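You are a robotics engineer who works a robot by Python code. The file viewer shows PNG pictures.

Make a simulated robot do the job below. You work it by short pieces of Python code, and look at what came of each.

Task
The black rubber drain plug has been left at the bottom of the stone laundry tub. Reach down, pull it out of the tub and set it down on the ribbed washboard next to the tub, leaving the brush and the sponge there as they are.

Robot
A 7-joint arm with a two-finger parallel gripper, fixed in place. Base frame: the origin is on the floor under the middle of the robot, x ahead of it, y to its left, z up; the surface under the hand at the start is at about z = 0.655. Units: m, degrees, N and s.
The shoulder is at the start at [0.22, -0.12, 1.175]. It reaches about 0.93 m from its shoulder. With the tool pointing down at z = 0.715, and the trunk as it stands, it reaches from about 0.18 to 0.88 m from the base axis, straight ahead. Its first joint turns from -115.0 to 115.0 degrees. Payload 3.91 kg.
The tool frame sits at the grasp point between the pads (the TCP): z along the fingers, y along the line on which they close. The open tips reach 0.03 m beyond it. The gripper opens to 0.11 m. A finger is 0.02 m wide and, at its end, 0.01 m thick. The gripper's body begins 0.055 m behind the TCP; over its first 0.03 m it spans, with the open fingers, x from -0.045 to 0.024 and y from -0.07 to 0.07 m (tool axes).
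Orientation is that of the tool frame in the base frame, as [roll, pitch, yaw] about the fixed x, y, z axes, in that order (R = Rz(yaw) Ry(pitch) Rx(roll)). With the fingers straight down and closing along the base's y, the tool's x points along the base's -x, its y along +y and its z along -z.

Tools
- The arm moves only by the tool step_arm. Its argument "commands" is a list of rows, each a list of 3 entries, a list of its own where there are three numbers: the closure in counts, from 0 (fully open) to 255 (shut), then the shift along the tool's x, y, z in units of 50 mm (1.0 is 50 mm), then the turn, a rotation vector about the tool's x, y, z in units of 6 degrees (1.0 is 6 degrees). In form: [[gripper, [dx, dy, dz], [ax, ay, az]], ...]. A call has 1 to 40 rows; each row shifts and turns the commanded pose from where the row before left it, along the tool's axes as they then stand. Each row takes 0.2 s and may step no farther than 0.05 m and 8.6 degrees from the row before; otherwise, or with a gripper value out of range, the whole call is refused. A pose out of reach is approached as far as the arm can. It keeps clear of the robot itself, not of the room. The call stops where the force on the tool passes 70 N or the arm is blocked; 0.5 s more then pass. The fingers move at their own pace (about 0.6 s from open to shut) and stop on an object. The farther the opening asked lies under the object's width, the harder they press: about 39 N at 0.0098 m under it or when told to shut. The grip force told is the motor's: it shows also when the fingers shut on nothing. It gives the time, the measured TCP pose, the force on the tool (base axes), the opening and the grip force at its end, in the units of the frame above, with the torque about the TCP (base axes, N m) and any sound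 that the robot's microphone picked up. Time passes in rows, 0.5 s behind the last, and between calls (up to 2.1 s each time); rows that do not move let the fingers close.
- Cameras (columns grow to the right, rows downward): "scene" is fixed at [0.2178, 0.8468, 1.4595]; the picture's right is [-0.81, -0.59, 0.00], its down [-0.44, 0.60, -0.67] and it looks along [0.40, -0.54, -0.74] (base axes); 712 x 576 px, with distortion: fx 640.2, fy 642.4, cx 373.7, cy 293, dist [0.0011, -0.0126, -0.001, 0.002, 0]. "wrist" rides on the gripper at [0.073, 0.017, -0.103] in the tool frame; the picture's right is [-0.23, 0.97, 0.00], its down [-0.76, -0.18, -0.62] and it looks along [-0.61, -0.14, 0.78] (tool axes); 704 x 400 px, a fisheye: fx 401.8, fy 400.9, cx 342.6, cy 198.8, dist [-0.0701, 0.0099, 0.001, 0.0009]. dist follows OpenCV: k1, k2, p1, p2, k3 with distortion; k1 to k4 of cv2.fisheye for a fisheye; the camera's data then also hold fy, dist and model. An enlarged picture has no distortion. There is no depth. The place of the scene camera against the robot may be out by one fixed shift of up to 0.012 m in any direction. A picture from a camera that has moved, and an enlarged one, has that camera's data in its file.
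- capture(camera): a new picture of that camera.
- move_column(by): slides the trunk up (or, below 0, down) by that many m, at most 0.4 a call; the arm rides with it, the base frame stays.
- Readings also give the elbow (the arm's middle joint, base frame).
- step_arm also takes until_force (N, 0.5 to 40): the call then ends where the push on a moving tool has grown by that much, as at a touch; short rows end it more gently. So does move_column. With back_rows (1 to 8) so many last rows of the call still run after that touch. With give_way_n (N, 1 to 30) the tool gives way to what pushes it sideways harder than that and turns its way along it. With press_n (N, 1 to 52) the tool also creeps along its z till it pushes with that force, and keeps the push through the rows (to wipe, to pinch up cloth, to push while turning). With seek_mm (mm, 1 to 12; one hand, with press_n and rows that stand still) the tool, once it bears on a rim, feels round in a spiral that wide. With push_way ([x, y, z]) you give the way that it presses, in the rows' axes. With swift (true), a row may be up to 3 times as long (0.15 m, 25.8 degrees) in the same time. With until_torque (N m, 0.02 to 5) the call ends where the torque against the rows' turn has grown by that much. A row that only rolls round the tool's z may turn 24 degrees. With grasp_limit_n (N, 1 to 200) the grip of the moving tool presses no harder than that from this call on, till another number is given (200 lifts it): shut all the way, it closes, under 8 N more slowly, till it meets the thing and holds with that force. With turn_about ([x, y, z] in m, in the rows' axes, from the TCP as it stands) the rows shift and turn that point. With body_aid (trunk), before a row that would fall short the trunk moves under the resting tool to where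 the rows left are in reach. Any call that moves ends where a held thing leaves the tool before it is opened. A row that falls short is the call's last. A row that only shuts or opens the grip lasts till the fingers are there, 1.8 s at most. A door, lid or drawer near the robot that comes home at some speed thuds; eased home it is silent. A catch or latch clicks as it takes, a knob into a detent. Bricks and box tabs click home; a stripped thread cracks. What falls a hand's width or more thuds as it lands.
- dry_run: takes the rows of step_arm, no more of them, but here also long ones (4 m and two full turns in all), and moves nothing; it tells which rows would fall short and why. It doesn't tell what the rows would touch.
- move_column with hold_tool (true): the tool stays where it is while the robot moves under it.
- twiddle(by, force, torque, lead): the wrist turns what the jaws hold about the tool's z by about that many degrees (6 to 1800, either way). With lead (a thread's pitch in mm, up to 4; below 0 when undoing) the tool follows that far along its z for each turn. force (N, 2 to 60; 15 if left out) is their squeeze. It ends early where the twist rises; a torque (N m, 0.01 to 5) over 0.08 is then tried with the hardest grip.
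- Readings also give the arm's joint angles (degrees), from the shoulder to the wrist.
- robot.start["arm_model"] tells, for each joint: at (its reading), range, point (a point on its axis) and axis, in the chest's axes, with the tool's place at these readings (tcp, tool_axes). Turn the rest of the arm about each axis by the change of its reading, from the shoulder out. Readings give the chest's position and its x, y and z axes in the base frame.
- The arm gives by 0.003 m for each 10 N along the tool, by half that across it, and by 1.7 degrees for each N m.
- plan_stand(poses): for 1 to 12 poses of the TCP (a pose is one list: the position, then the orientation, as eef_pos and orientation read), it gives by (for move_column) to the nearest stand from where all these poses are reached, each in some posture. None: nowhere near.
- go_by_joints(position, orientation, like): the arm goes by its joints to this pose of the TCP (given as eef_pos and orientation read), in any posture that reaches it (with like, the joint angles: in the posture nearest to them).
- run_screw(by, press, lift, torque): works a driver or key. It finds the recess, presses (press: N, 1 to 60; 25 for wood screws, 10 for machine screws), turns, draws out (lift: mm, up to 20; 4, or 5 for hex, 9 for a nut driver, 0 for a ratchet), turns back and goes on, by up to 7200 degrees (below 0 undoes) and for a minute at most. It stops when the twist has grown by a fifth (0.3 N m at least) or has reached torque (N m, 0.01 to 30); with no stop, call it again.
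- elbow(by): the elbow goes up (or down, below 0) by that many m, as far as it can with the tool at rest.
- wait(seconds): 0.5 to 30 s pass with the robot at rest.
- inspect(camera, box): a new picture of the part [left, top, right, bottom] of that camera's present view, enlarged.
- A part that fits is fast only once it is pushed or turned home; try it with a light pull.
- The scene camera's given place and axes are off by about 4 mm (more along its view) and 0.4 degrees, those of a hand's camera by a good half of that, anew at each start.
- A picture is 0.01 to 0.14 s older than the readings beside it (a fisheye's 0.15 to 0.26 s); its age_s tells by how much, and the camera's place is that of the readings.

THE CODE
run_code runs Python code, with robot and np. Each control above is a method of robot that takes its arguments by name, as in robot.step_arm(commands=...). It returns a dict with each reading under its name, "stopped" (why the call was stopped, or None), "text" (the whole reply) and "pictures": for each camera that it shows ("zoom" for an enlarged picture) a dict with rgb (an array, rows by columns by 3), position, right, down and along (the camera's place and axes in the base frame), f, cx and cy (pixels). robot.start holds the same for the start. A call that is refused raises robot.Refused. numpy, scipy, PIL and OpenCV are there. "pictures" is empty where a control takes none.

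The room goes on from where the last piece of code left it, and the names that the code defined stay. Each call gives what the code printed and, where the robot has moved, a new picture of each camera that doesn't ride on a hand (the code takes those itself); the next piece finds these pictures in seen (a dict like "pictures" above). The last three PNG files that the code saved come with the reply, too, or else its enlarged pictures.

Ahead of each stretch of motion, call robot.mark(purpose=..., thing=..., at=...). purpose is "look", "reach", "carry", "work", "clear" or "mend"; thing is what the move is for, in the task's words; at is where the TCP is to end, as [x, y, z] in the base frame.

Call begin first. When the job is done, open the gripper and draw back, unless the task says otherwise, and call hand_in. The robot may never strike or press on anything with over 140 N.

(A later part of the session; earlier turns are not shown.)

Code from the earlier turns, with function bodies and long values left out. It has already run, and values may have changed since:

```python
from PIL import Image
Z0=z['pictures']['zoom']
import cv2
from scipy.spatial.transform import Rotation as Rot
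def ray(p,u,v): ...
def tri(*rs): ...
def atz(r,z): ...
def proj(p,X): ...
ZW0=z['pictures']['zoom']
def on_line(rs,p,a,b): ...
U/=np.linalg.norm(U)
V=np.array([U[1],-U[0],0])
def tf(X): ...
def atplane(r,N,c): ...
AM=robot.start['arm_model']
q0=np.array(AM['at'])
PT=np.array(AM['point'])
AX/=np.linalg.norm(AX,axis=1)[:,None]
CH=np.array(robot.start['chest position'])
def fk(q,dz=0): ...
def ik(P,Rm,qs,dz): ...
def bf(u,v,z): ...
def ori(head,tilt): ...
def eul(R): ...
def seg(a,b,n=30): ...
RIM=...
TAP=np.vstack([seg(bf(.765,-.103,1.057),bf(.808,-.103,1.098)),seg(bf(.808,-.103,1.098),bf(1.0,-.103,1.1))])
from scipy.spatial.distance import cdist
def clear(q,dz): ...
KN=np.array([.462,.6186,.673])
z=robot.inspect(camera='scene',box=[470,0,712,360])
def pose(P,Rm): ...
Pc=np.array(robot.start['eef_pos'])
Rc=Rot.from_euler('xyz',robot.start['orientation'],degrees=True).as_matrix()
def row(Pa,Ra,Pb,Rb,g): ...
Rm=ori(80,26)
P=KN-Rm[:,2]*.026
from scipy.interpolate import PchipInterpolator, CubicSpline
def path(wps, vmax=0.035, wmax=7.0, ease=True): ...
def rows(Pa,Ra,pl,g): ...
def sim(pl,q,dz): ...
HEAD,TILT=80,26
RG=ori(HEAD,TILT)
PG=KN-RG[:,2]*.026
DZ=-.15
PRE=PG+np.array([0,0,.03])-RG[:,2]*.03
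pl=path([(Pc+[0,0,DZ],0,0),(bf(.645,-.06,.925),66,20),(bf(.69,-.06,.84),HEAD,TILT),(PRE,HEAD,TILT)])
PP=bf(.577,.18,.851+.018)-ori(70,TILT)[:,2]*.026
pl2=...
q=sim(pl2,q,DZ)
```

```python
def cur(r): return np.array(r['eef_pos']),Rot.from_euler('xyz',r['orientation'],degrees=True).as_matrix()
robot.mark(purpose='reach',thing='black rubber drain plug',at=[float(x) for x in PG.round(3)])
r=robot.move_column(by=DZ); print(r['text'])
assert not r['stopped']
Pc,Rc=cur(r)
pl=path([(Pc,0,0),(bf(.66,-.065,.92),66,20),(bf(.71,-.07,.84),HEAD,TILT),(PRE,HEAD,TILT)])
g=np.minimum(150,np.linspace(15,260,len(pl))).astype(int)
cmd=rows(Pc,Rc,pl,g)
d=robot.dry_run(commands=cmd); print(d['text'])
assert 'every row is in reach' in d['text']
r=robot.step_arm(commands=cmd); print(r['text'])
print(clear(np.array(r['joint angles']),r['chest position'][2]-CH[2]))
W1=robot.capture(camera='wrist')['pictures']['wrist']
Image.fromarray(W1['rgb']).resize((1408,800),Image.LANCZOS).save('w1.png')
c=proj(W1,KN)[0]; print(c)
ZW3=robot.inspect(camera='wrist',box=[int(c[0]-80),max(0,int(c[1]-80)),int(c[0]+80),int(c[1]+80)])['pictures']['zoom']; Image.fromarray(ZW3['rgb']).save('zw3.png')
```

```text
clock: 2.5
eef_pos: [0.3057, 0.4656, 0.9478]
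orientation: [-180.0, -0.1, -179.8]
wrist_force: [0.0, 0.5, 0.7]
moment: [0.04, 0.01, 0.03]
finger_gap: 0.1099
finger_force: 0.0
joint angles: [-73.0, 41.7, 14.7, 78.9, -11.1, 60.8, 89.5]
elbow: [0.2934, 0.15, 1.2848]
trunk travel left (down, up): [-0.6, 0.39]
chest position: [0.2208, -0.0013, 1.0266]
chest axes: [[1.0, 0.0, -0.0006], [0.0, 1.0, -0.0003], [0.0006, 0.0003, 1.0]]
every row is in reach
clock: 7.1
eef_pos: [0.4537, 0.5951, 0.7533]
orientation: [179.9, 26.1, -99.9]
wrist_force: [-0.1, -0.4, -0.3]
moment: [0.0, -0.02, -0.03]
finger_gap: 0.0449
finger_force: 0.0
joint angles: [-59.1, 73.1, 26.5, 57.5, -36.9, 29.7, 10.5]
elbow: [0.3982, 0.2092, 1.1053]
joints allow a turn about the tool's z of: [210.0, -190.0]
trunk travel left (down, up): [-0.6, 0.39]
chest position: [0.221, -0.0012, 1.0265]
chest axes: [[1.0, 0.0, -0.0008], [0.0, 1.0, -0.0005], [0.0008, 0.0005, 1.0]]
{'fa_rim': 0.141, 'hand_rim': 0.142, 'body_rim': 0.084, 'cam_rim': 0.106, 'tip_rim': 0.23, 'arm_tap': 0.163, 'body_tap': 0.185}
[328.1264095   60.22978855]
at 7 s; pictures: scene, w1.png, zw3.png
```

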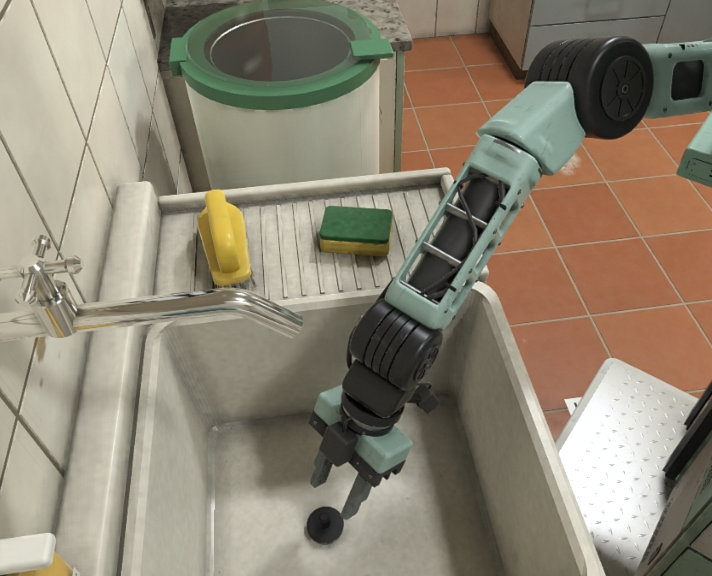

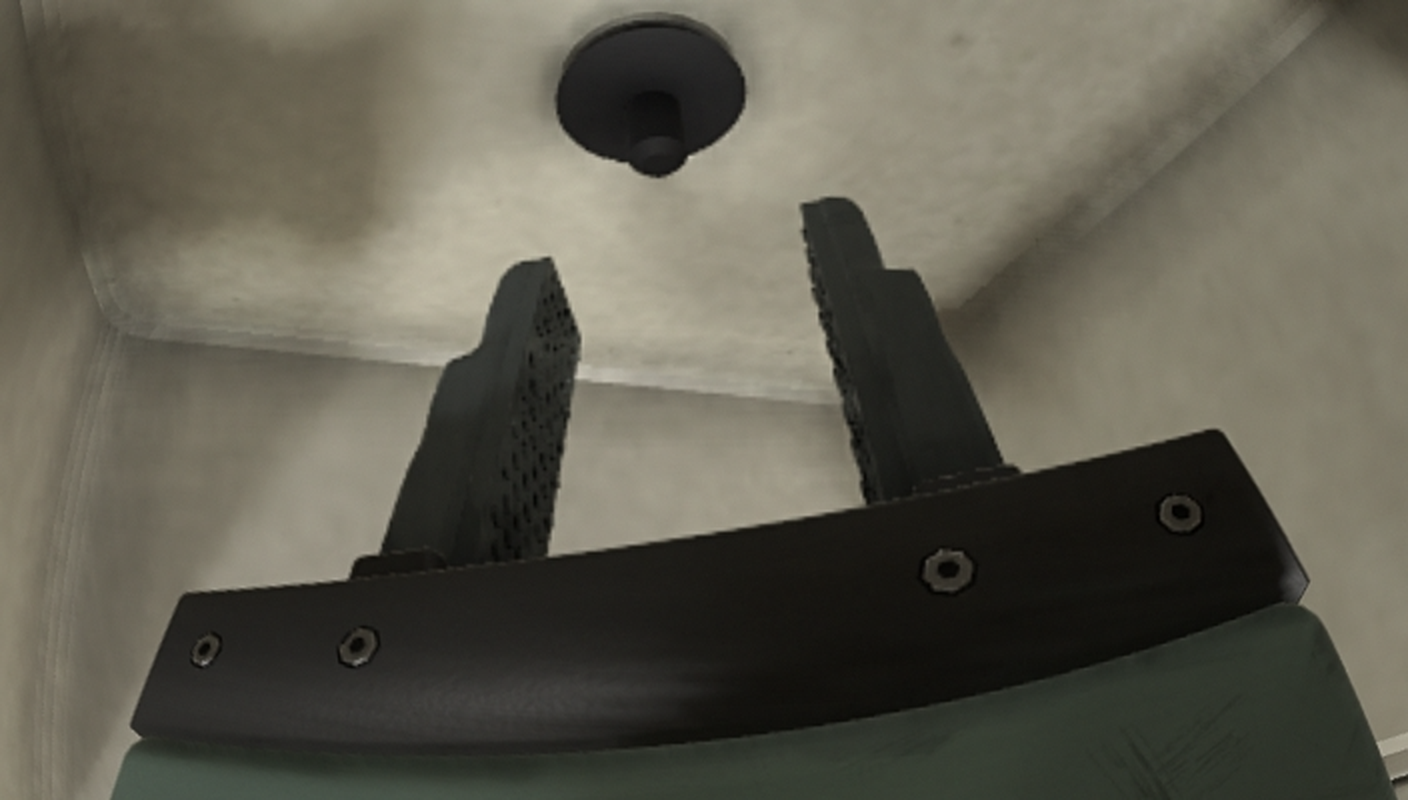

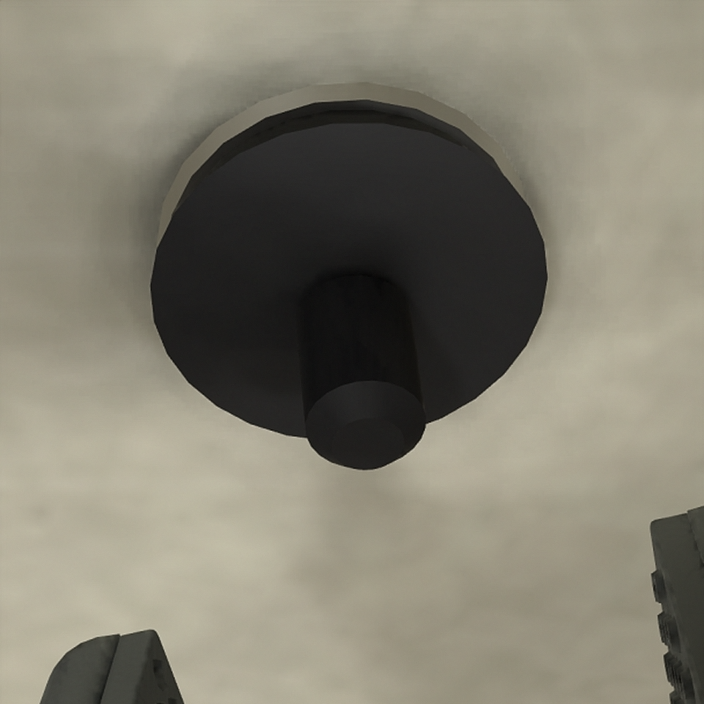

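```python
print('knob top',tri(ray(Z0,350,237),ray(ZW0,368,419),ray(ZW3,367,443)))
print('knob top (wrist only)',tri(ray(ZW0,368,419),ray(ZW3,367,443)))
edge=[(151,288),(160,240),(200,181),(260,141),(350,123),(430,132),(490,165),(535,225),(547,275),(527,345),(470,405),(250,421),(190,382),(160,335)]
def circ(P):
    A=np.c_[2*P[:,:2],np.ones(len(P))]; s=np.linalg.lstsq(A,(P[:,:2]**2).sum(1),rcond=None)[0]; return s[:2].round(4),round(2*np.sqrt(s[2]+s[:2]@s[:2]),4)
for z_ in (.66,.663,.666,.669,.672): print(z_,circ(np.array([atz(ray(ZW3,*e),z_) for e in edge])))
Pc,Rc=cur(r)
for s_ in (-1,1):
    for x in (.01,-.01): print(s_,x,proj(W1,Pc+Rc@[x,s_*.0225,.03])*2)
im=(np.clip((ZW3['rgb']/255.)**.5*1.5,0,1)*255).astype('uint8'); Image.fromarray(im).save('zw3b.png')
Z5=robot.inspect(camera='scene',box=[280,440,410,560])['pictures']['zoom']; im=Z5['rgb'].copy()
for s_ in (-1,1):
    for x in (.01,-.01):
        c=proj(Z5,Pc+Rc@[x,s_*.0225,.03])[0]; cv2.circle(im,(int(c[0]),int(c[1])),3,(255,0,0),-1)
Image.fromarray(im).save('z5.png')
```

```text
knob top (array([0.4622, 0.6185, 0.6882]), [0.0004, 0.0004, 0.0005])
knob top (wrist only) (array([0.462, 0.618, 0.689]), [0.0003, 0.0003])
0.66 (array([0.4642, 0.6234]), np.float64(0.0499))
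0.663 (array([0.4632, 0.6208]), np.float64(0.049))
0.666 (array([0.4623, 0.6182]), np.float64(0.0481))
0.669 (array([0.4614, 0.6156]), np.float64(0.0471))
0.672 (array([0.4605, 0.613 ]), np.float64(0.0461))
-1 0.01 [[558.01237401 245.58979201]]
-1 -0.01 [[588.21146143 329.72406719]]
1 0.01 [[791.66896611 196.704274  ]]
1 -0.01 [[808.26226175 286.9859389 ]]
at 7 s; pictures: zw3b.png, z5.png
```

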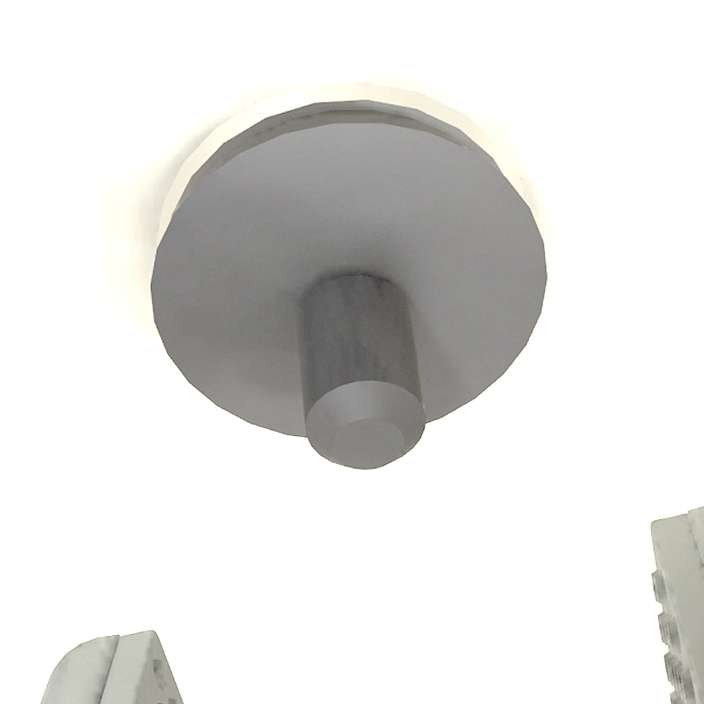

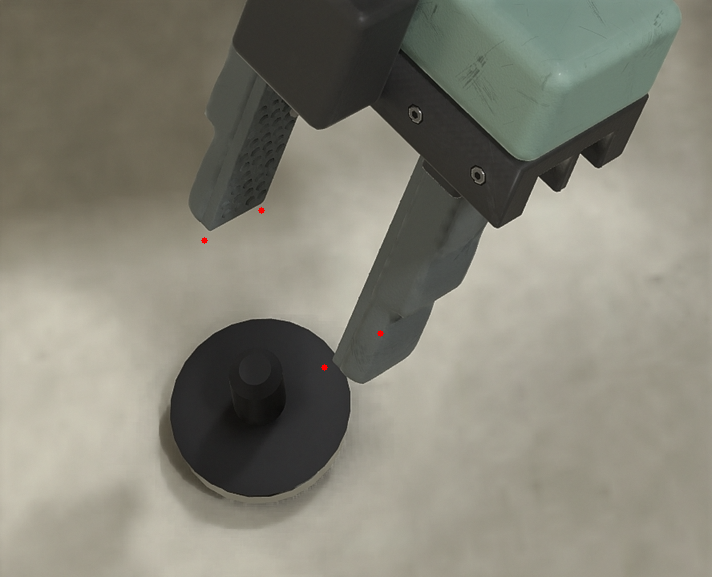

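```python
K=np.array([.4622,.6184,.678]); PG=K-RG[:,2]*.024
robot.mark(purpose='reach',thing='black rubber drain plug',at=[float(x) for x in PG.round(4)])
pl=path([(Pc,HEAD,TILT),(PG,HEAD,TILT)],vmax=.015)
r=robot.step_arm(commands=rows(Pc,Rc,pl,np.linspace(150,180,len(pl)))); print(r['text'],PG)
Pc,Rc=cur(r)
assert not r['stopped'] and np.linalg.norm(r['wrist_force'])<6 and np.linalg.norm(Pc-PG)<.004
r=robot.step_arm(commands=[[255,[0,0,0],[0,0,0]]]); print(r['text'])
RGRASP=r
W2=robot.capture(camera='wrist')['pictures']['wrist']
ZW4=robot.inspect(camera='wrist',box=[240,30,440,230])['pictures']['zoom']; Image.fromarray(ZW4['rgb']).save('zw4.png')
Z6=robot.inspect(camera='scene',box=[270,460,400,570])['pictures']['zoom']; Image.fromarray(Z6['rgb']).save('z6.png')
```

```text
clock: 8.6
eef_pos: [0.4618, 0.6076, 0.7008]
orientation: [180.0, 25.8, -100.2]
wrist_force: [-0.2, 0.0, 0.7]
moment: [0.03, -0.01, 0.01]
finger_gap: 0.032
finger_force: 0.2
joint angles: [-60.4, 82.2, 27.4, 46.6, -36.3, 31.2, 6.6]
elbow: [0.3945, 0.2219, 1.0456]
joints allow a turn about the tool's z of: [200.0, -190.0]
trunk travel left (down, up): [-0.6, 0.39]
chest position: [0.221, -0.0012, 1.0265]
chest axes: [[1.0, 0.0, -0.0008], [0.0, 1.0, -0.0005], [0.0008, 0.0005, 1.0]] [0.46037306 0.60803893 0.69957106]
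clock: 9.3
eef_pos: [0.4617, 0.6076, 0.7011]
orientation: [-179.7, 26.2, -100.0]
wrist_force: [-0.2, -1.2, -0.4]
mean force: [0.28, 0.21, -0.01]
moment: [0.0, 0.01, 0.01]
finger_gap: 0.0002
finger_force: 30.0
joint angles: [-60.6, 81.8, 26.9, 47.3, -36.6, 30.4, 7.2]
elbow: [0.3941, 0.2215, 1.0458]
joints allow a turn about the tool's z of: [200.0, -190.0]
trunk travel left (down, up): [-0.6, 0.39]
chest position: [0.221, -0.0012, 1.0265]
chest axes: [[1.0, 0.0, -0.0008], [0.0, 1.0, -0.0005], [0.0008, 0.0005, 1.0]]
at 9 s; pictures: scene, zw4.png, z6.png
```

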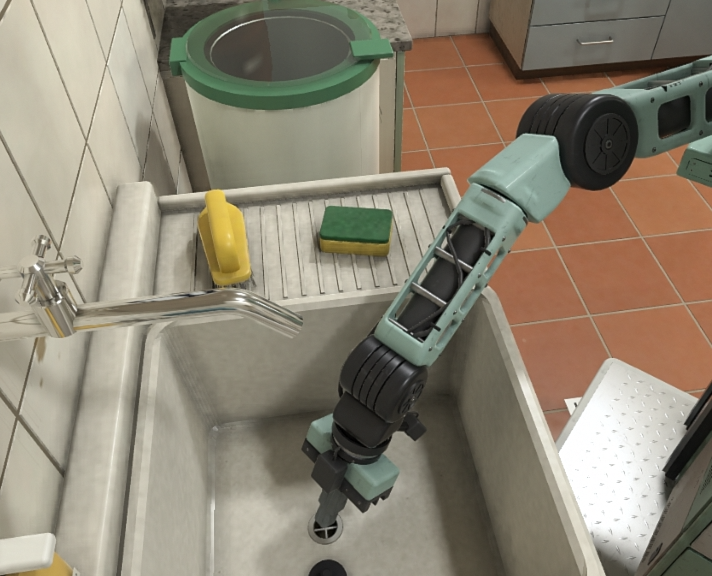

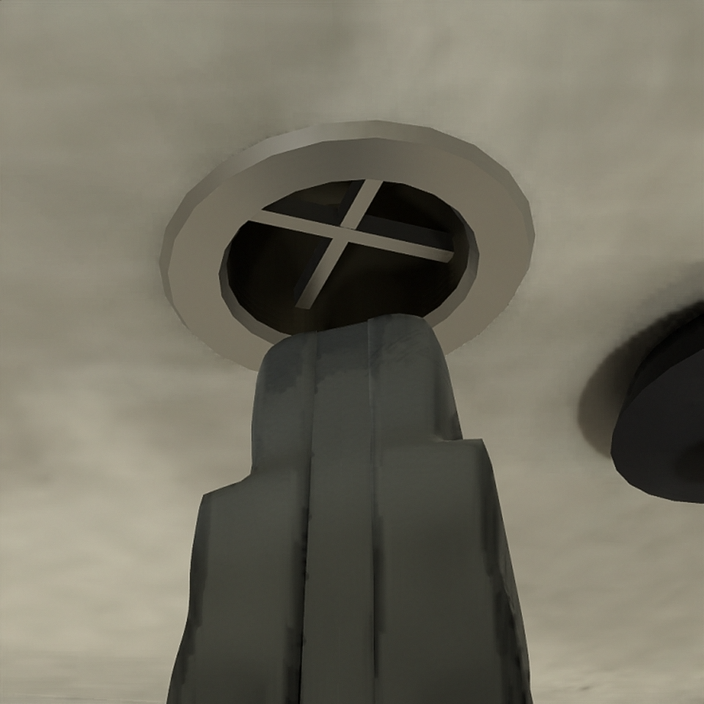

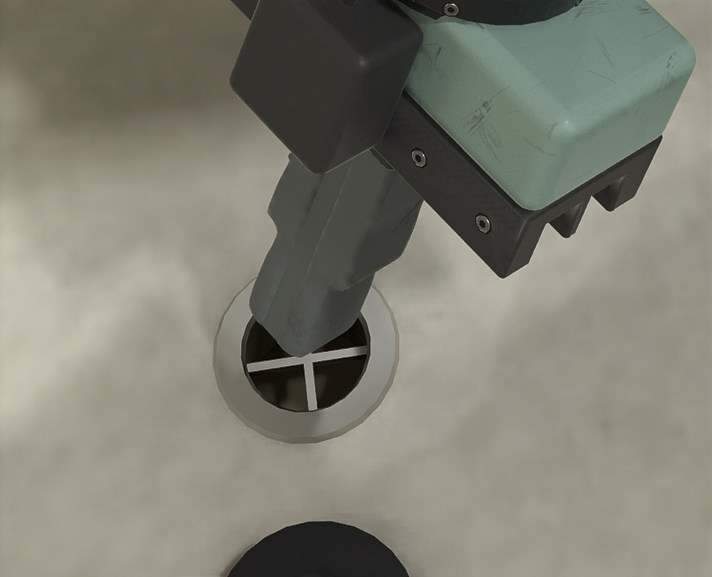

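```python
W3=robot.capture(camera='wrist')['pictures']['wrist']
Image.fromarray(np.vstack([W2['rgb'],W3['rgb']])).resize((1408,1600),Image.LANCZOS).save('w3.png')
ZW5=robot.inspect(camera='wrist',box=[380,70,560,230])['pictures']['zoom']; Image.fromarray((np.clip((ZW5['rgb']/255.)**.7*1.2,0,1)*255).astype('uint8')).save('zw5.png')
Z7=robot.inspect(camera='scene',box=[275,496,375,576])['pictures']['zoom']; Image.fromarray(Z7['rgb']).save('z7.png')
```

```text
at 9 s; pictures: w3.png, zw5.png, z7.png
```

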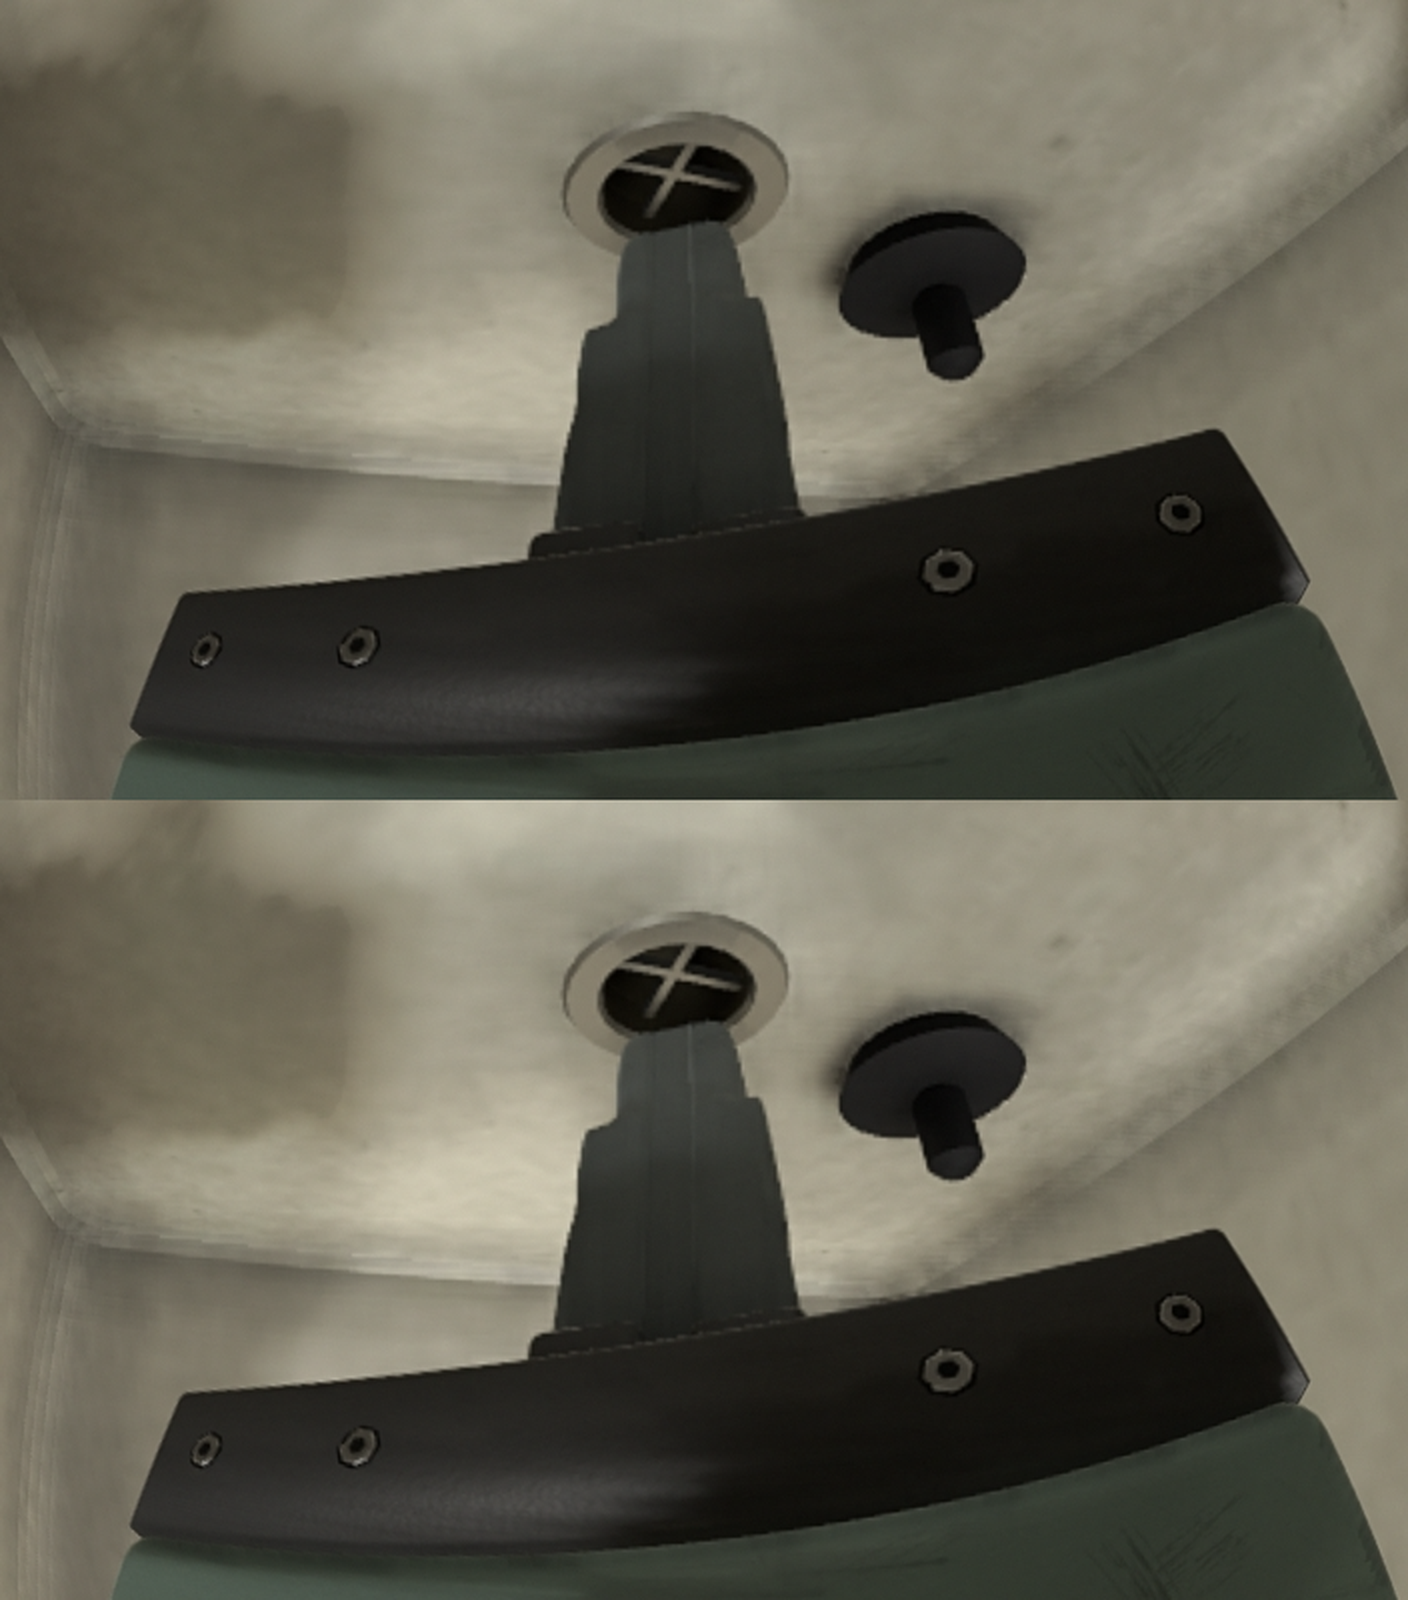

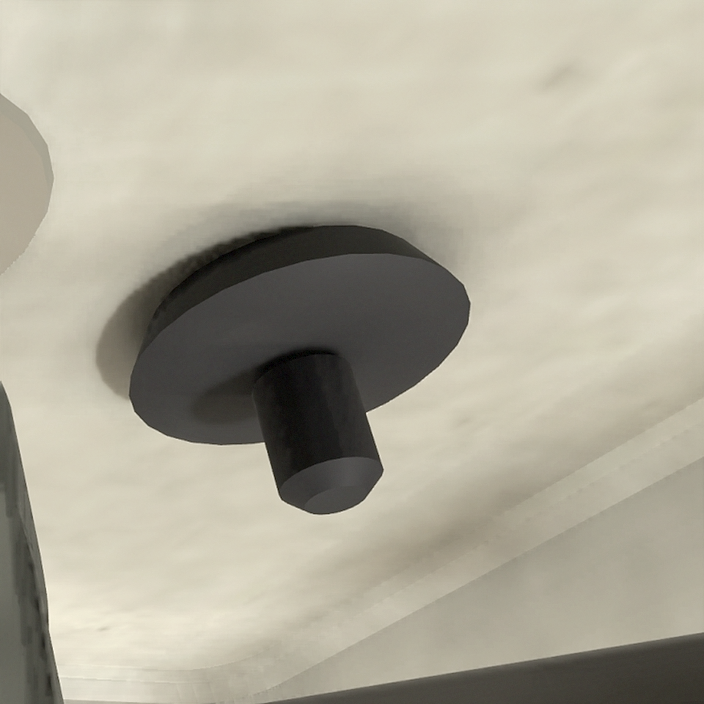

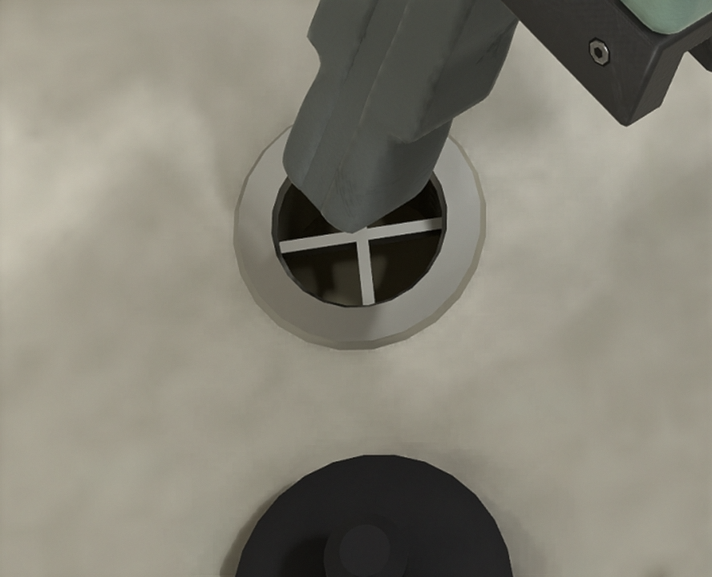

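```python
print('knob top',tri(ray(Z7,365,549),ray(ZW5,335,500)), atz(ray(Z7,365,549),.687), atz(ray(ZW5,335,500),.687))
edge=[(130,397),(138,362),(165,325),(215,291),(290,265),(380,254),(430,261),(462,283),(470,315),(450,355),(410,390),(220,444),(165,435),(140,417)]
e7=[(237,576),(250,533),(290,484),(340,460),(385,455),(430,464),(470,491),(500,534),(512,576)]
for z_ in (.66,.662,.664,.666,.668): print(z_,circ(np.array([atz(ray(ZW5,*e),z_) for e in edge])),circ(np.array([atz(ray(Z7,*e),z_) for e in e7])))
eb=[(150,322),(175,288),(215,260),(265,239),(320,226),(360,225),(400,237)]
for z_ in (.652,.654,.656,.658): print('bottom',z_,circ(np.array([atz(ray(ZW5,*e),z_) for e in eb])))
print('drain cross',tri(ray(Z7,362,236),ray(ZW4,344,235)))
K2=tri(ray(Z7,365,549),ray(ZW5,335,500))[0]; print(tf(K2))
qc=np.array(r['joint angles'])
for head in (76,82,88):
  for tilt in (30,33,36,40):
    for dz in (-.15,-.2):
        Rm=ori(head,tilt); P=K2-[0,0,.011]-Rm[:,2]*.024
        q,e=ik(P,Rm,qc,dz)
        print(head,tilt,dz,q.round(0),round(e,4),list(clear(q,dz).values())[:4],(P+Rm@[.073,.017,-.103])[2].round(3))
```

```text
knob top (array([0.4181, 0.6691, 0.6888]), [0.0007, 0.0007]) [0.4178 0.6686 0.687 ] [0.4186 0.6737 0.687 ]
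0.66 (array([0.4183, 0.6796]), np.float64(0.0509)) (array([0.4189, 0.6677]), np.float64(0.0473))
0.662 (array([0.4185, 0.6762]), np.float64(0.0498)) (array([0.4184, 0.6681]), np.float64(0.0471))
0.664 (array([0.4186, 0.6727]), np.float64(0.0488)) (array([0.4179, 0.6686]), np.float64(0.047))
0.666 (array([0.4187, 0.6693]), np.float64(0.0478)) (array([0.4173, 0.6691]), np.float64(0.047))
0.668 (array([0.4189, 0.6658]), np.float64(0.0469)) (array([0.4168, 0.6695]), np.float64(0.0469))
bottom 0.652 (array([0.4182, 0.6794]), np.float64(0.0426))
bottom 0.654 (array([0.4183, 0.6763]), np.float64(0.042))
bottom 0.656 (array([0.4185, 0.673 ]), np.float64(0.041))
bottom 0.658 (array([0.4186, 0.6698]), np.float64(0.0405))
drain cross (array([0.4628, 0.6186, 0.6526]), [0.0011, 0.0011])
[ 0.77  -0.17   0.689]
76 30 -0.15 [-70.  89.  26.  30. -36.  34.  12.] 0.0 [0.078, 0.134, 0.092, 0.156] 0.751
76 30 -0.2 [-68.  82.  25.  38. -36.  34.  15.] 0.0 [0.079, 0.134, 0.092, 0.156] 0.751
76 33 -0.15 [-69.  86.  23.  38. -37.  27.  17.] 0.0 [0.078, 0.125, 0.096, 0.159] 0.745
76 33 -0.2 [-68.  80.  22.  44. -37.  28.  18.] 0.0 [0.077, 0.125, 0.096, 0.159] 0.745
76 36 -0.15 [-69.  84.  19.  43. -38.  20.  21.] 0.0 [0.074, 0.117, 0.1, 0.163] 0.738
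76 36 -0.2 [-68.  78.  19.  48. -38.  22.  22.] 0.0 [0.072, 0.117, 0.1, 0.163] 0.738
76 40 -0.15 [-71.  82.  12.  48. -39.  12.  28.] 0.0 [0.066, 0.107, 0.106, 0.169] 0.728
76 40 -0.2 [-70.  76.  13.  53. -39.  13.  28.] 0.0 [0.064, 0.107, 0.106, 0.169] 0.728
82 30 -0.15 [-68.  90.  31.  30. -36.  35.   3.] 0.0 [0.079, 0.141, 0.097, 0.16] 0.751
82 30 -0.2 [-66.  83.  30.  37. -36.  35.   6.] 0.0 [0.08, 0.141, 0.097, 0.16] 0.751
82 33 -0.15 [-66.  87.  28.  37. -37.  27.   7.] 0.0 [0.08, 0.132, 0.102, 0.164] 0.745
82 33 -0.2 [-65.  81.  28.  43. -37.  28.   9.] 0.0 [0.079, 0.132, 0.102, 0.164] 0.745
82 36 -0.15 [-66.  86.  26.  42. -38.  21.  10.] 0.0 [0.078, 0.124, 0.106, 0.167] 0.738
82 36 -0.2 [-65.  79.  26.  48. -38.  22.  12.] 0.0 [0.076, 0.124, 0.106, 0.167] 0.738
82 40 -0.15 [-66.  84.  21.  48. -39.  13.  15.] 0.0 [0.071, 0.115, 0.113, 0.173] 0.728
82 40 -0.2 [-65.  77.  22.  53. -39.  14.  16.] 0.0 [0.069, 0.115, 0.113, 0.173] 0.728
88 30 -0.15 [-66.  92.  36.  27. -35.  37.  -7.] 0.0 [0.078, 0.148, 0.103, 0.166] 0.751
88 30 -0.2 [-64.  84.  35.  36. -36.  37.  -4.] 0.0 [0.08, 0.148, 0.103, 0.166] 0.751
88 33 -0.15 [-64.  89.  34.  35. -37.  29.  -4.] 0.0 [0.081, 0.141, 0.108, 0.169] 0.745
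88 33 -0.2 [-63.  82.  33.  42. -37.  30.  -1.] 0.0 [0.08, 0.141, 0.108, 0.169] 0.745
88 36 -0.15 [-63.  87.  33.  41. -38.  23.  -1.] 0.0 [0.079, 0.133, 0.113, 0.173] 0.738
88 36 -0.2 [-62.  81.  32.  47. -38.  24.   1.] 0.0 [0.078, 0.133, 0.113, 0.173] 0.738
88 40 -0.15 [-62.  86.  31.  46. -40.  15.   2.] 0.0 [0.075, 0.125, 0.121, 0.179] 0.728
88 40 -0.2 [-61.  79.  30.  52. -39.  17.   4.] 0.0 [0.073, 0.125, 0.121, 0.179] 0.728
at 9 s; pictures: none, as the robot has not moved
```

```python
Pc,Rc=cur(r)
H2,T2=84,32; RG2=ori(H2,T2); K=np.array([.4184,.6690,.678]); PG2=K-RG2[:,2]*.024
pl=path([(Pc,HEAD,TILT),(Pc+[-.012,.006,.026],81,28),(PG2+[0,0,.012]-RG2[:,2]*.022,H2,T2),(PG2,H2,T2)],vmax=.014)
cmd=rows(Pc,Rc,pl,160)
d=robot.dry_run(commands=cmd); print(d['text'],len(cmd))
assert 'every row is in reach' in d['text']
robot.mark(purpose='mend',thing='black rubber drain plug',at=[float(x) for x in PG2.round(4)])
r=robot.step_arm(commands=cmd); print(r['text'],PG2)
print(clear(np.array(r['joint angles']),r['chest position'][2]-CH[2]))
W4=robot.capture(camera='wrist')['pictures']['wrist']
ZW6=robot.inspect(camera='wrist',box=[240,30,440,230])['pictures']['zoom']; Image.fromarray((np.clip((ZW6['rgb']/255.)**.7*1.2,0,1)*255).astype('uint8')).save('zw6.png')
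Z8=robot.inspect(camera='scene',box=[275,496,375,576])['pictures']['zoom']; Image.fromarray(Z8['rgb']).save('z8.png')
```

```text
every row is in reach 10
clock: 11.7
eef_pos: [0.4171, 0.6549, 0.6987]
orientation: [179.7, 31.6, -96.2]
wrist_force: [0.1, 0.4, -0.3]
moment: [-0.01, -0.06, -0.01]
finger_gap: 0.0415
finger_force: 0.1
joint angles: [-66.1, 88.5, 30.5, 34.4, -35.7, 30.7, 1.7]
elbow: [0.3585, 0.2374, 1.0039]
joints allow a turn about the tool's z of: [190.0, -180.0]
trunk travel left (down, up): [-0.6, 0.39]
chest position: [0.2209, -0.0011, 1.0265]
chest axes: [[1.0, 0.0, -0.0007], [0.0, 1.0, -0.0005], [0.0007, 0.0005, 1.0]] [0.4170706  0.65635161 0.69835315]
{'fa_rim': 0.083, 'hand_rim': 0.138, 'body_rim': 0.102, 'cam_rim': 0.162, 'tip_rim': 0.228, 'arm_tap': 0.202, 'body_tap': 0.24}
at 12 s; pictures: scene, zw6.png, z8.png
```

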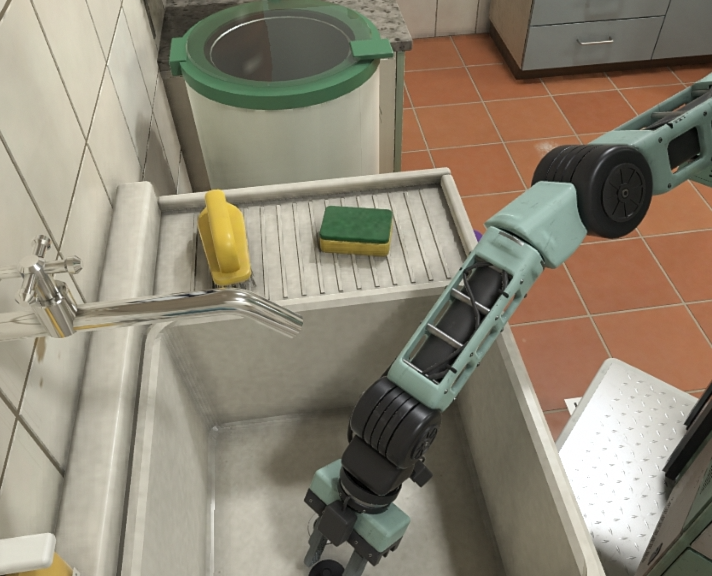

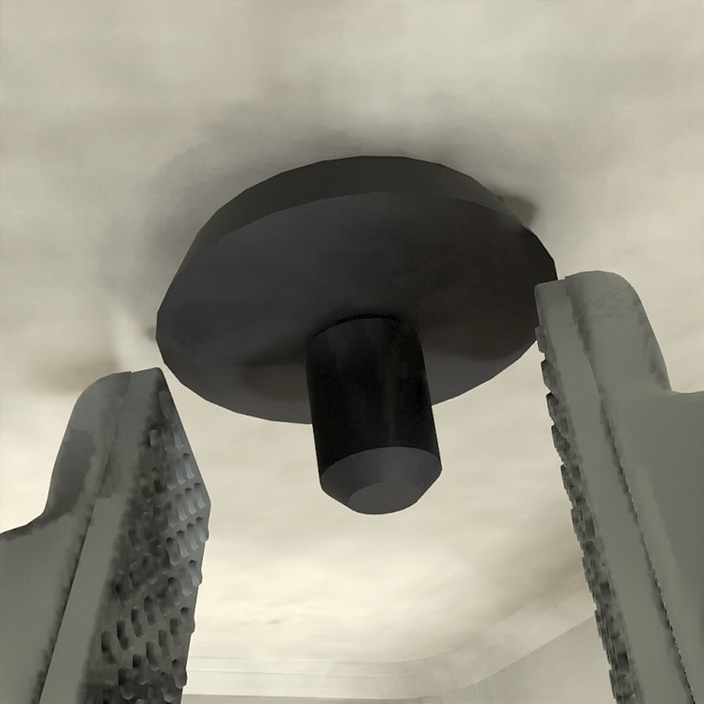

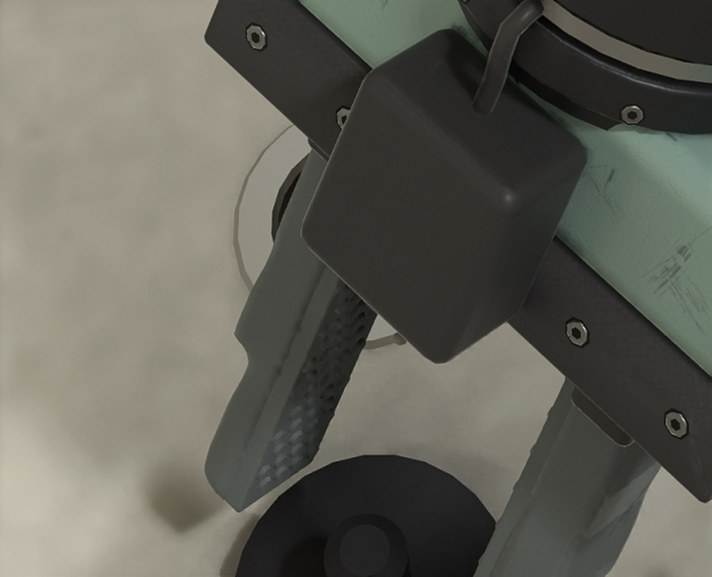

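```python
Pc,Rc=cur(r)
for n,a,b in [('near corner',(160,367),(312,462)),('far corner',(211,503),(240,511)),('knob top',(384,498),(365,549))]:
    X,e=tri(ray(ZW6,*a),ray(Z8,*b)); print(n,X,e,'tool',(Rc.T@(X-Pc)).round(4))
for z_ in (.666,.672,.678,.686): print(z_,(Rc.T@(np.array([.4184,.669,z_])-Pc)).round(4))
for n,uv,y in [('L near',(160,367),-.0215),('L far',(211,503),-.0215),('R near',(535,286),.0215)]:
    o,d=ray(ZW6,*uv); o=Rc.T@(o-Pc); d=Rc.T@d
    print(n,[(o+d*(zz-o[2])/d[2]).round(4) for zz in (.026,.028,.03)])
```

```text
near corner [0.4392 0.6586 0.6693] [0.0004, 0.0004] tool [ 0.0102 -0.0217  0.0281]
far corner [0.4408 0.6744 0.6795] [0.0003, 0.0003] tool [-0.0086 -0.0216  0.0277]
knob top [0.4181 0.6686 0.6871] [0.0003, 0.0003] tool [-0.0056  0.0004  0.0171]
0.666 [0.0051 0.     0.0353]
0.672 [0.0019 0.0001 0.0302]
0.678 [-0.0012  0.0001  0.0251]
0.686 [-0.0054  0.0001  0.0182]
L near [array([ 0.0111, -0.0215,  0.026 ]), array([ 0.0102, -0.0221,  0.028 ]), array([ 0.0092, -0.0227,  0.03  ])]
L far [array([-0.0076, -0.0214,  0.026 ]), array([-0.0089, -0.022 ,  0.028 ]), array([-0.0101, -0.0226,  0.03  ])]
R near [array([0.0112, 0.0205, 0.026 ]), array([0.0102, 0.0206, 0.028 ]), array([0.0093, 0.0207, 0.03  ])]
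at 12 s; pictures: none, as the robot has not moved
```

```python
tgt=Pc+Rc@[-.002,0,.003]
robot.mark(purpose='mend',thing='black rubber drain plug',at=[float(x) for x in tgt.round(4)])
r=robot.step_arm(commands=[[190,[-.04,0,.06],[0,0,0]],[255,[0,0,0],[0,0,0]]],grasp_limit_n=14); print(r['text'])
RGRASP=r
ZW7=robot.inspect(camera='wrist',box=[240,30,440,230])['pictures']['zoom']; Image.fromarray((np.clip((ZW7['rgb']/255.)**.7*1.2,0,1)*255).astype('uint8')).save('zw7.png')
Z9=robot.inspect(camera='scene',box=[275,496,375,576])['pictures']['zoom']; Image.fromarray(Z9['rgb']).save('z9.png')
```

```text
clock: 14.6
eef_pos: [0.4183, 0.6582, 0.6957]
orientation: [179.6, 31.5, -96.3]
wrist_force: [0.3, -0.4, -0.5]
moment: [0.0, 0.02, 0.02]
finger_gap: 0.0128
finger_force: 12.1
joint angles: [-66.7, 89.8, 31.2, 31.4, -35.3, 32.2, 0.4]
elbow: [0.3543, 0.2385, 0.9923]
joints allow a turn about the tool's z of: [190.0, -180.0]
trunk travel left (down, up): [-0.6, 0.39]
chest position: [0.2209, -0.0011, 1.0265]
chest axes: [[1.0, 0.0, -0.0007], [0.0, 1.0, -0.0005], [0.0007, 0.0005, 1.0]]
at 15 s; pictures: scene, zw7.png, z9.png
```

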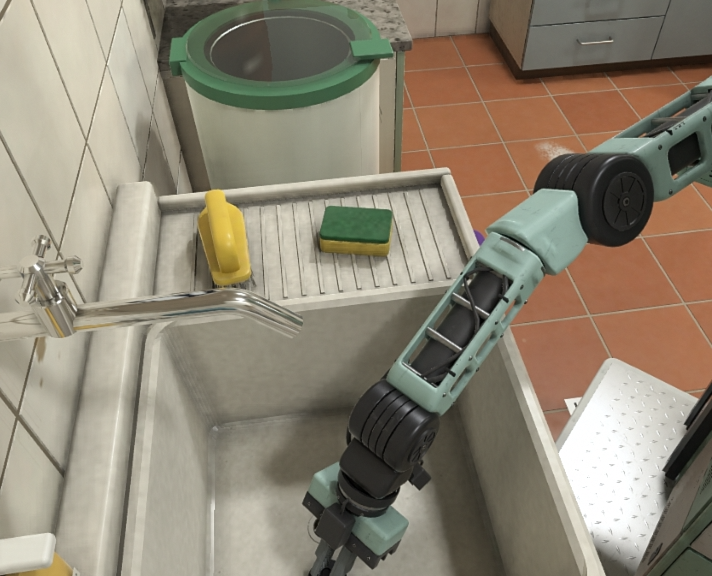

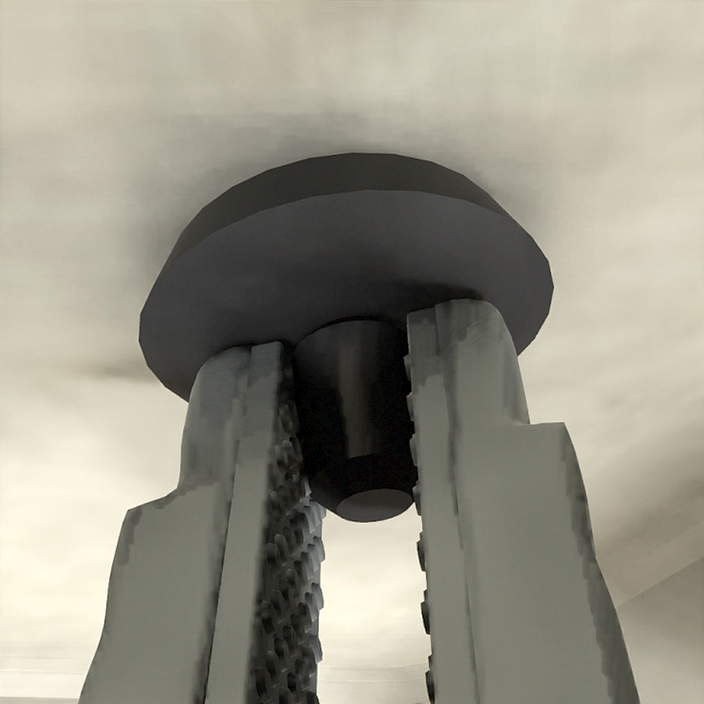

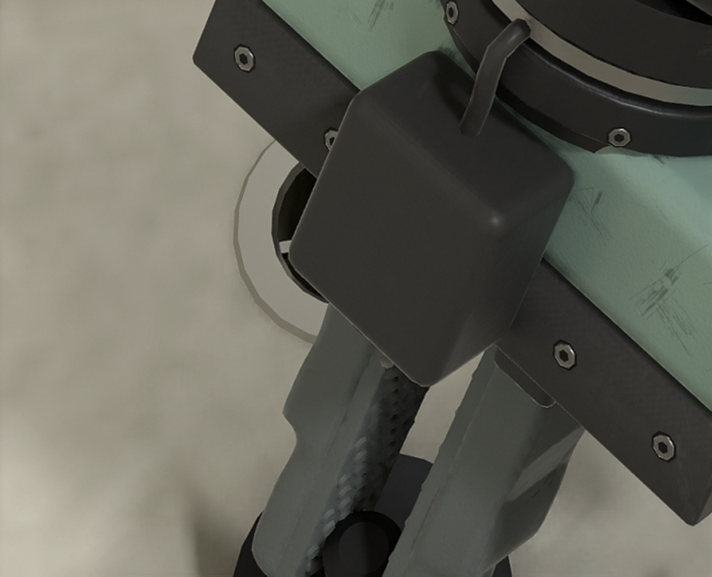

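```python
Pc,Rc=cur(r); qc=np.array(r['joint angles'])
BOT=Rc.T@(np.array([.4183,.669,.656])-Pc); print(BOT)
T3=31.6
def carry(hp,u,v):
    PP=bf(u,v,.851)-ori(hp,T3)@BOT
    return PP,path([(Pc,83.7,T3),(Pc+[0,-.004,.04],H2,T3),(bf(.69,-.06,.88),H2,T3),(bf(.635,.05,.955),(H2+hp)/2,T3),(PP+[0,0,.05]-V*.02,hp,T3),(PP+[0,0,.02],hp,T3)],vmax=.033)
for hp in (84,100):
    PP,pl=carry(hp,.577,.19); print(hp,PP); sim(pl,qc,DZ)
    print(robot.dry_run(commands=rows(Pc,Rc,pl,255))['text'])
```

```text
[0.01159029 0.00090963 0.03946603]
84 [0.53938996 0.2681627  0.89068743]
[ 0.763 -0.162  0.706] [-66.  88.  31.  34. -36.  32.   1.] 0.0 [0.087, 0.141, 0.098, 0.159, 0.223, 0.196, 0.234]
[ 0.761 -0.16   0.727] [-65.  85.  30.  38. -36.  31.   3.] 0.0 [0.105, 0.143, 0.092, 0.145, 0.207, 0.179, 0.213]
[ 0.756 -0.155  0.757] [-64.  79.  29.  45. -36.  30.   5.] 0.0 [0.13, 0.148, 0.086, 0.124, 0.187, 0.157, 0.183]
[ 0.747 -0.142  0.784] [-62.  73.  28.  54. -36.  28.   8.] 0.0 [0.149, 0.152, 0.09, 0.105, 0.178, 0.145, 0.156]
[ 0.735 -0.127  0.808] [-60.  68.  27.  62. -36.  26.   9.] 0.0 [0.161, 0.152, 0.095, 0.088, 0.178, 0.143, 0.135]
[ 0.722 -0.108  0.83 ] [-58.  63.  27.  69. -36.  24.  11.] 0.0 [0.17, 0.15, 0.091, 0.077, 0.185, 0.148, 0.12]
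[ 0.709 -0.089  0.851] [-55.  58.  27.  76. -36.  22.  11.] 0.0 [0.18, 0.147, 0.088, 0.071, 0.188, 0.154, 0.114]
[ 0.696 -0.069  0.871] [-53.  53.  28.  81. -36.  21.  11.] 0.0 [0.192, 0.144, 0.078, 0.073, 0.166, 0.162, 0.117]
[ 0.683 -0.049  0.891] [-50.  49.  30.  86. -35.  20.  10.] 0.0 [0.207, 0.143, 0.075, 0.083, 0.144, 0.17, 0.125]
[ 0.672 -0.028  0.911] [-46.  46.  32.  91. -34.  20.   9.] 0.0 [0.223, 0.144, 0.083, 0.099, 0.124, 0.179, 0.133]
[ 0.662 -0.006  0.931] [-42.  43.  34.  94. -33.  21.   7.] 0.0 [0.238, 0.149, 0.097, 0.115, 0.107, 0.194, 0.143]
[0.65  0.018 0.946] [-37.  40.  37.  98. -32.  21.   5.] 0.0 [0.253, 0.156, 0.113, 0.13, 0.093, 0.214, 0.161]
[0.637 0.045 0.955] [-31.  37.  40. 102. -31.  20.   2.] 0.0 [0.262, 0.16, 0.121, 0.139, 0.079, 0.241, 0.185]
[0.623 0.073 0.955] [-26.  35.  43. 107. -30.  19.  -0.] 0.0 [0.264, 0.159, 0.121, 0.143, 0.065, 0.271, 0.214]
[0.607 0.1   0.953] [-20.  34.  45. 111. -30.  17.  -3.] 0.0 [0.268, 0.16, 0.119, 0.153, 0.06, 0.302, 0.243]
[0.591 0.126 0.951] [-14.  33.  48. 115. -29.  15.  -6.] 0.0 [0.274, 0.164, 0.117, 0.166, 0.06, 0.333, 0.271]
[0.577 0.154 0.947] [ -8.  33.  51. 118. -29.  14.  -9.] 0.0 [0.282, 0.172, 0.119, 0.183, 0.069, 0.363, 0.3]
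[0.568 0.182 0.938] [ -2.  34.  53. 120. -30.  13. -12.] 0.0 [0.288, 0.179, 0.123, 0.199, 0.085, 0.392, 0.327]
[0.568 0.193 0.92 ] [ -3.  35.  51. 121. -31.  11. -13.] 0.0 [0.279, 0.173, 0.115, 0.198, 0.087, 0.403, 0.337]
[0.569 0.197 0.911] [ -3.  36.  49. 121. -32.  10. -13.] 0.0 [0.274, 0.17, 0.109, 0.197, 0.089, 0.408, 0.342]
every row is in reach
100 [0.54238762 0.26852073 0.89068743]
[ 0.763 -0.162  0.706] [-66.  88.  31.  34. -36.  32.   1.] 0.0 [0.087, 0.141, 0.098, 0.159, 0.223, 0.196, 0.234]
[ 0.761 -0.16   0.727] [-65.  85.  30.  38. -36.  31.   3.] 0.0 [0.105, 0.143, 0.092, 0.145, 0.207, 0.179, 0.213]
[ 0.756 -0.155  0.757] [-64.  79.  29.  45. -36.  30.   5.] 0.0 [0.13, 0.148, 0.086, 0.124, 0.187, 0.157, 0.183]
[ 0.747 -0.142  0.784] [-62.  73.  28.  54. -36.  28.   8.] 0.0 [0.149, 0.152, 0.09, 0.105, 0.178, 0.145, 0.156]
[ 0.735 -0.126  0.808] [-60.  68.  27.  62. -36.  26.   9.] 0.0 [0.161, 0.152, 0.095, 0.088, 0.178, 0.143, 0.135]
[ 0.722 -0.108  0.83 ] [-58.  63.  27.  69. -36.  24.  11.] 0.0 [0.17, 0.15, 0.091, 0.077, 0.185, 0.148, 0.12]
[ 0.709 -0.089  0.851] [-55.  58.  27.  76. -36.  22.  11.] 0.0 [0.18, 0.147, 0.088, 0.071, 0.188, 0.154, 0.114]
[ 0.696 -0.069  0.871] [-53.  53.  28.  82. -36.  21.  11.] 0.0 [0.192, 0.144, 0.078, 0.073, 0.165, 0.162, 0.117]
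[ 0.683 -0.049  0.891] [-49.  49.  30.  86. -35.  20.  10.] 0.0 [0.207, 0.143, 0.075, 0.083, 0.144, 0.17, 0.125]
[ 0.672 -0.028  0.912] [-45.  46.  33.  90. -35.  21.   7.] 0.0 [0.223, 0.144, 0.083, 0.099, 0.124, 0.179, 0.133]
[ 0.661 -0.006  0.931] [-39.  44.  38.  94. -33.  22.   3.] 0.0 [0.238, 0.148, 0.097, 0.116, 0.108, 0.194, 0.144]
[0.65  0.018 0.947] [-33.  42.  43.  97. -32.  23.  -2.] 0.0 [0.253, 0.155, 0.113, 0.13, 0.094, 0.215, 0.163]
[0.637 0.046 0.955] [-26.  41.  48. 101. -31.  24.  -8.] 0.0 [0.262, 0.159, 0.121, 0.141, 0.08, 0.242, 0.189]
[0.623 0.073 0.955] [-19.  40.  52. 105. -31.  23. -12.] 0.0 [0.267, 0.159, 0.121, 0.149, 0.065, 0.273, 0.219]
[0.608 0.1   0.953] [-12.  40.  55. 108. -30.  23. -17.] 0.0 [0.273, 0.161, 0.12, 0.162, 0.06, 0.303, 0.25]
[0.593 0.128 0.951] [ -6.  41.  59. 111. -30.  24. -22.] 0.0 [0.281, 0.167, 0.12, 0.179, 0.059, 0.334, 0.281]
[0.579 0.156 0.947] [  1.  42.  62. 114. -30.  24. -26.] 0.0 [0.29, 0.177, 0.127, 0.198, 0.068, 0.365, 0.312]
[0.571 0.184 0.938] [  5.  44.  64. 116. -31.  24. -30.] 0.0 [0.298, 0.186, 0.136, 0.217, 0.084, 0.394, 0.34]
[0.571 0.195 0.92 ] [  6.  45.  62. 116. -32.  23. -31.] 0.0 [0.291, 0.181, 0.127, 0.217, 0.086, 0.405, 0.352]
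[0.571 0.199 0.911] [  5.  46.  61. 116. -33.  22. -31.] 0.0 [0.287, 0.178, 0.122, 0.216, 0.088, 0.41, 0.357]
every row is in reach
at 15 s; pictures: scene
```

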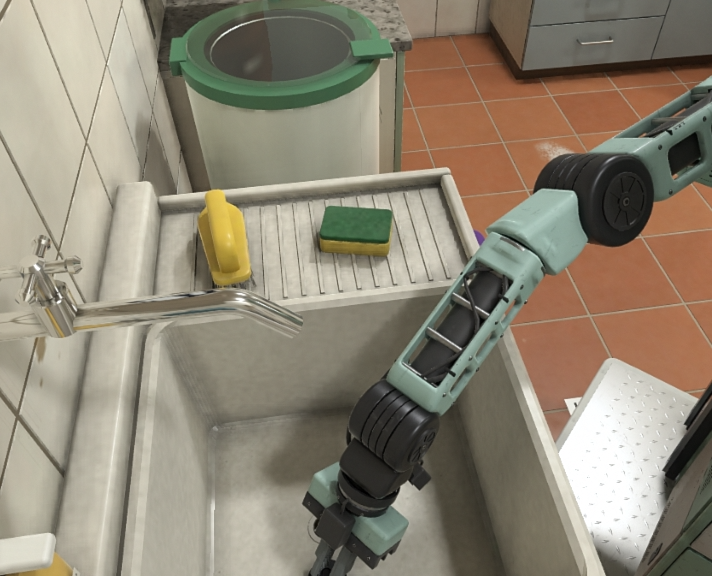

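```python
HP=92; PP,pl=carry(HP,.577,.19)
cmd=rows(Pc,Rc,pl,255)
assert 'every row is in reach' in robot.dry_run(commands=cmd)['text']
robot.mark(purpose='carry',thing='black rubber drain plug',at=[float(x) for x in PP.round(4)])
r=robot.step_arm(commands=cmd); print(r['text'],PP)
W5=robot.capture(camera='wrist')['pictures']['wrist']; Image.fromarray(W5['rgb']).resize((1408,800),Image.LANCZOS).save('w5.png')
ZW8=robot.inspect(camera='wrist',box=[240,30,440,230])['pictures']['zoom']; Image.fromarray((np.clip((ZW8['rgb']/255.)**.8*1.05,0,1)*255).astype('uint8')).save('zw8.png')
Z10=robot.inspect(camera='scene',box=[290,160,510,330])['pictures']['zoom']; Image.fromarray(Z10['rgb']).save('z10.png')
```

```text
clock: 19.5
eef_pos: [0.5403, 0.2685, 0.9104]
orientation: [-179.7, 32.0, -88.1]
wrist_force: [0.0, 0.1, 0.4]
moment: [0.0, 0.0, -0.03]
finger_gap: 0.0127
finger_force: 12.4
joint angles: [2.2, 40.9, 56.1, 119.6, -34.8, 15.0, -19.9]
elbow: [0.4892, -0.0961, 1.3002]
joints allow a turn about the tool's z of: [280.0, -180.0]
trunk travel left (down, up): [-0.6, 0.39]
chest position: [0.2218, -0.0, 1.0241]
chest axes: [[1.0, 0.0, -0.001], [0.0, 1.0, 0.0002], [0.001, -0.0002, 1.0]] [0.54090131 0.26823691 0.89068743]
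at 20 s; pictures: scene, w5.png, zw8.png, z10.png
```

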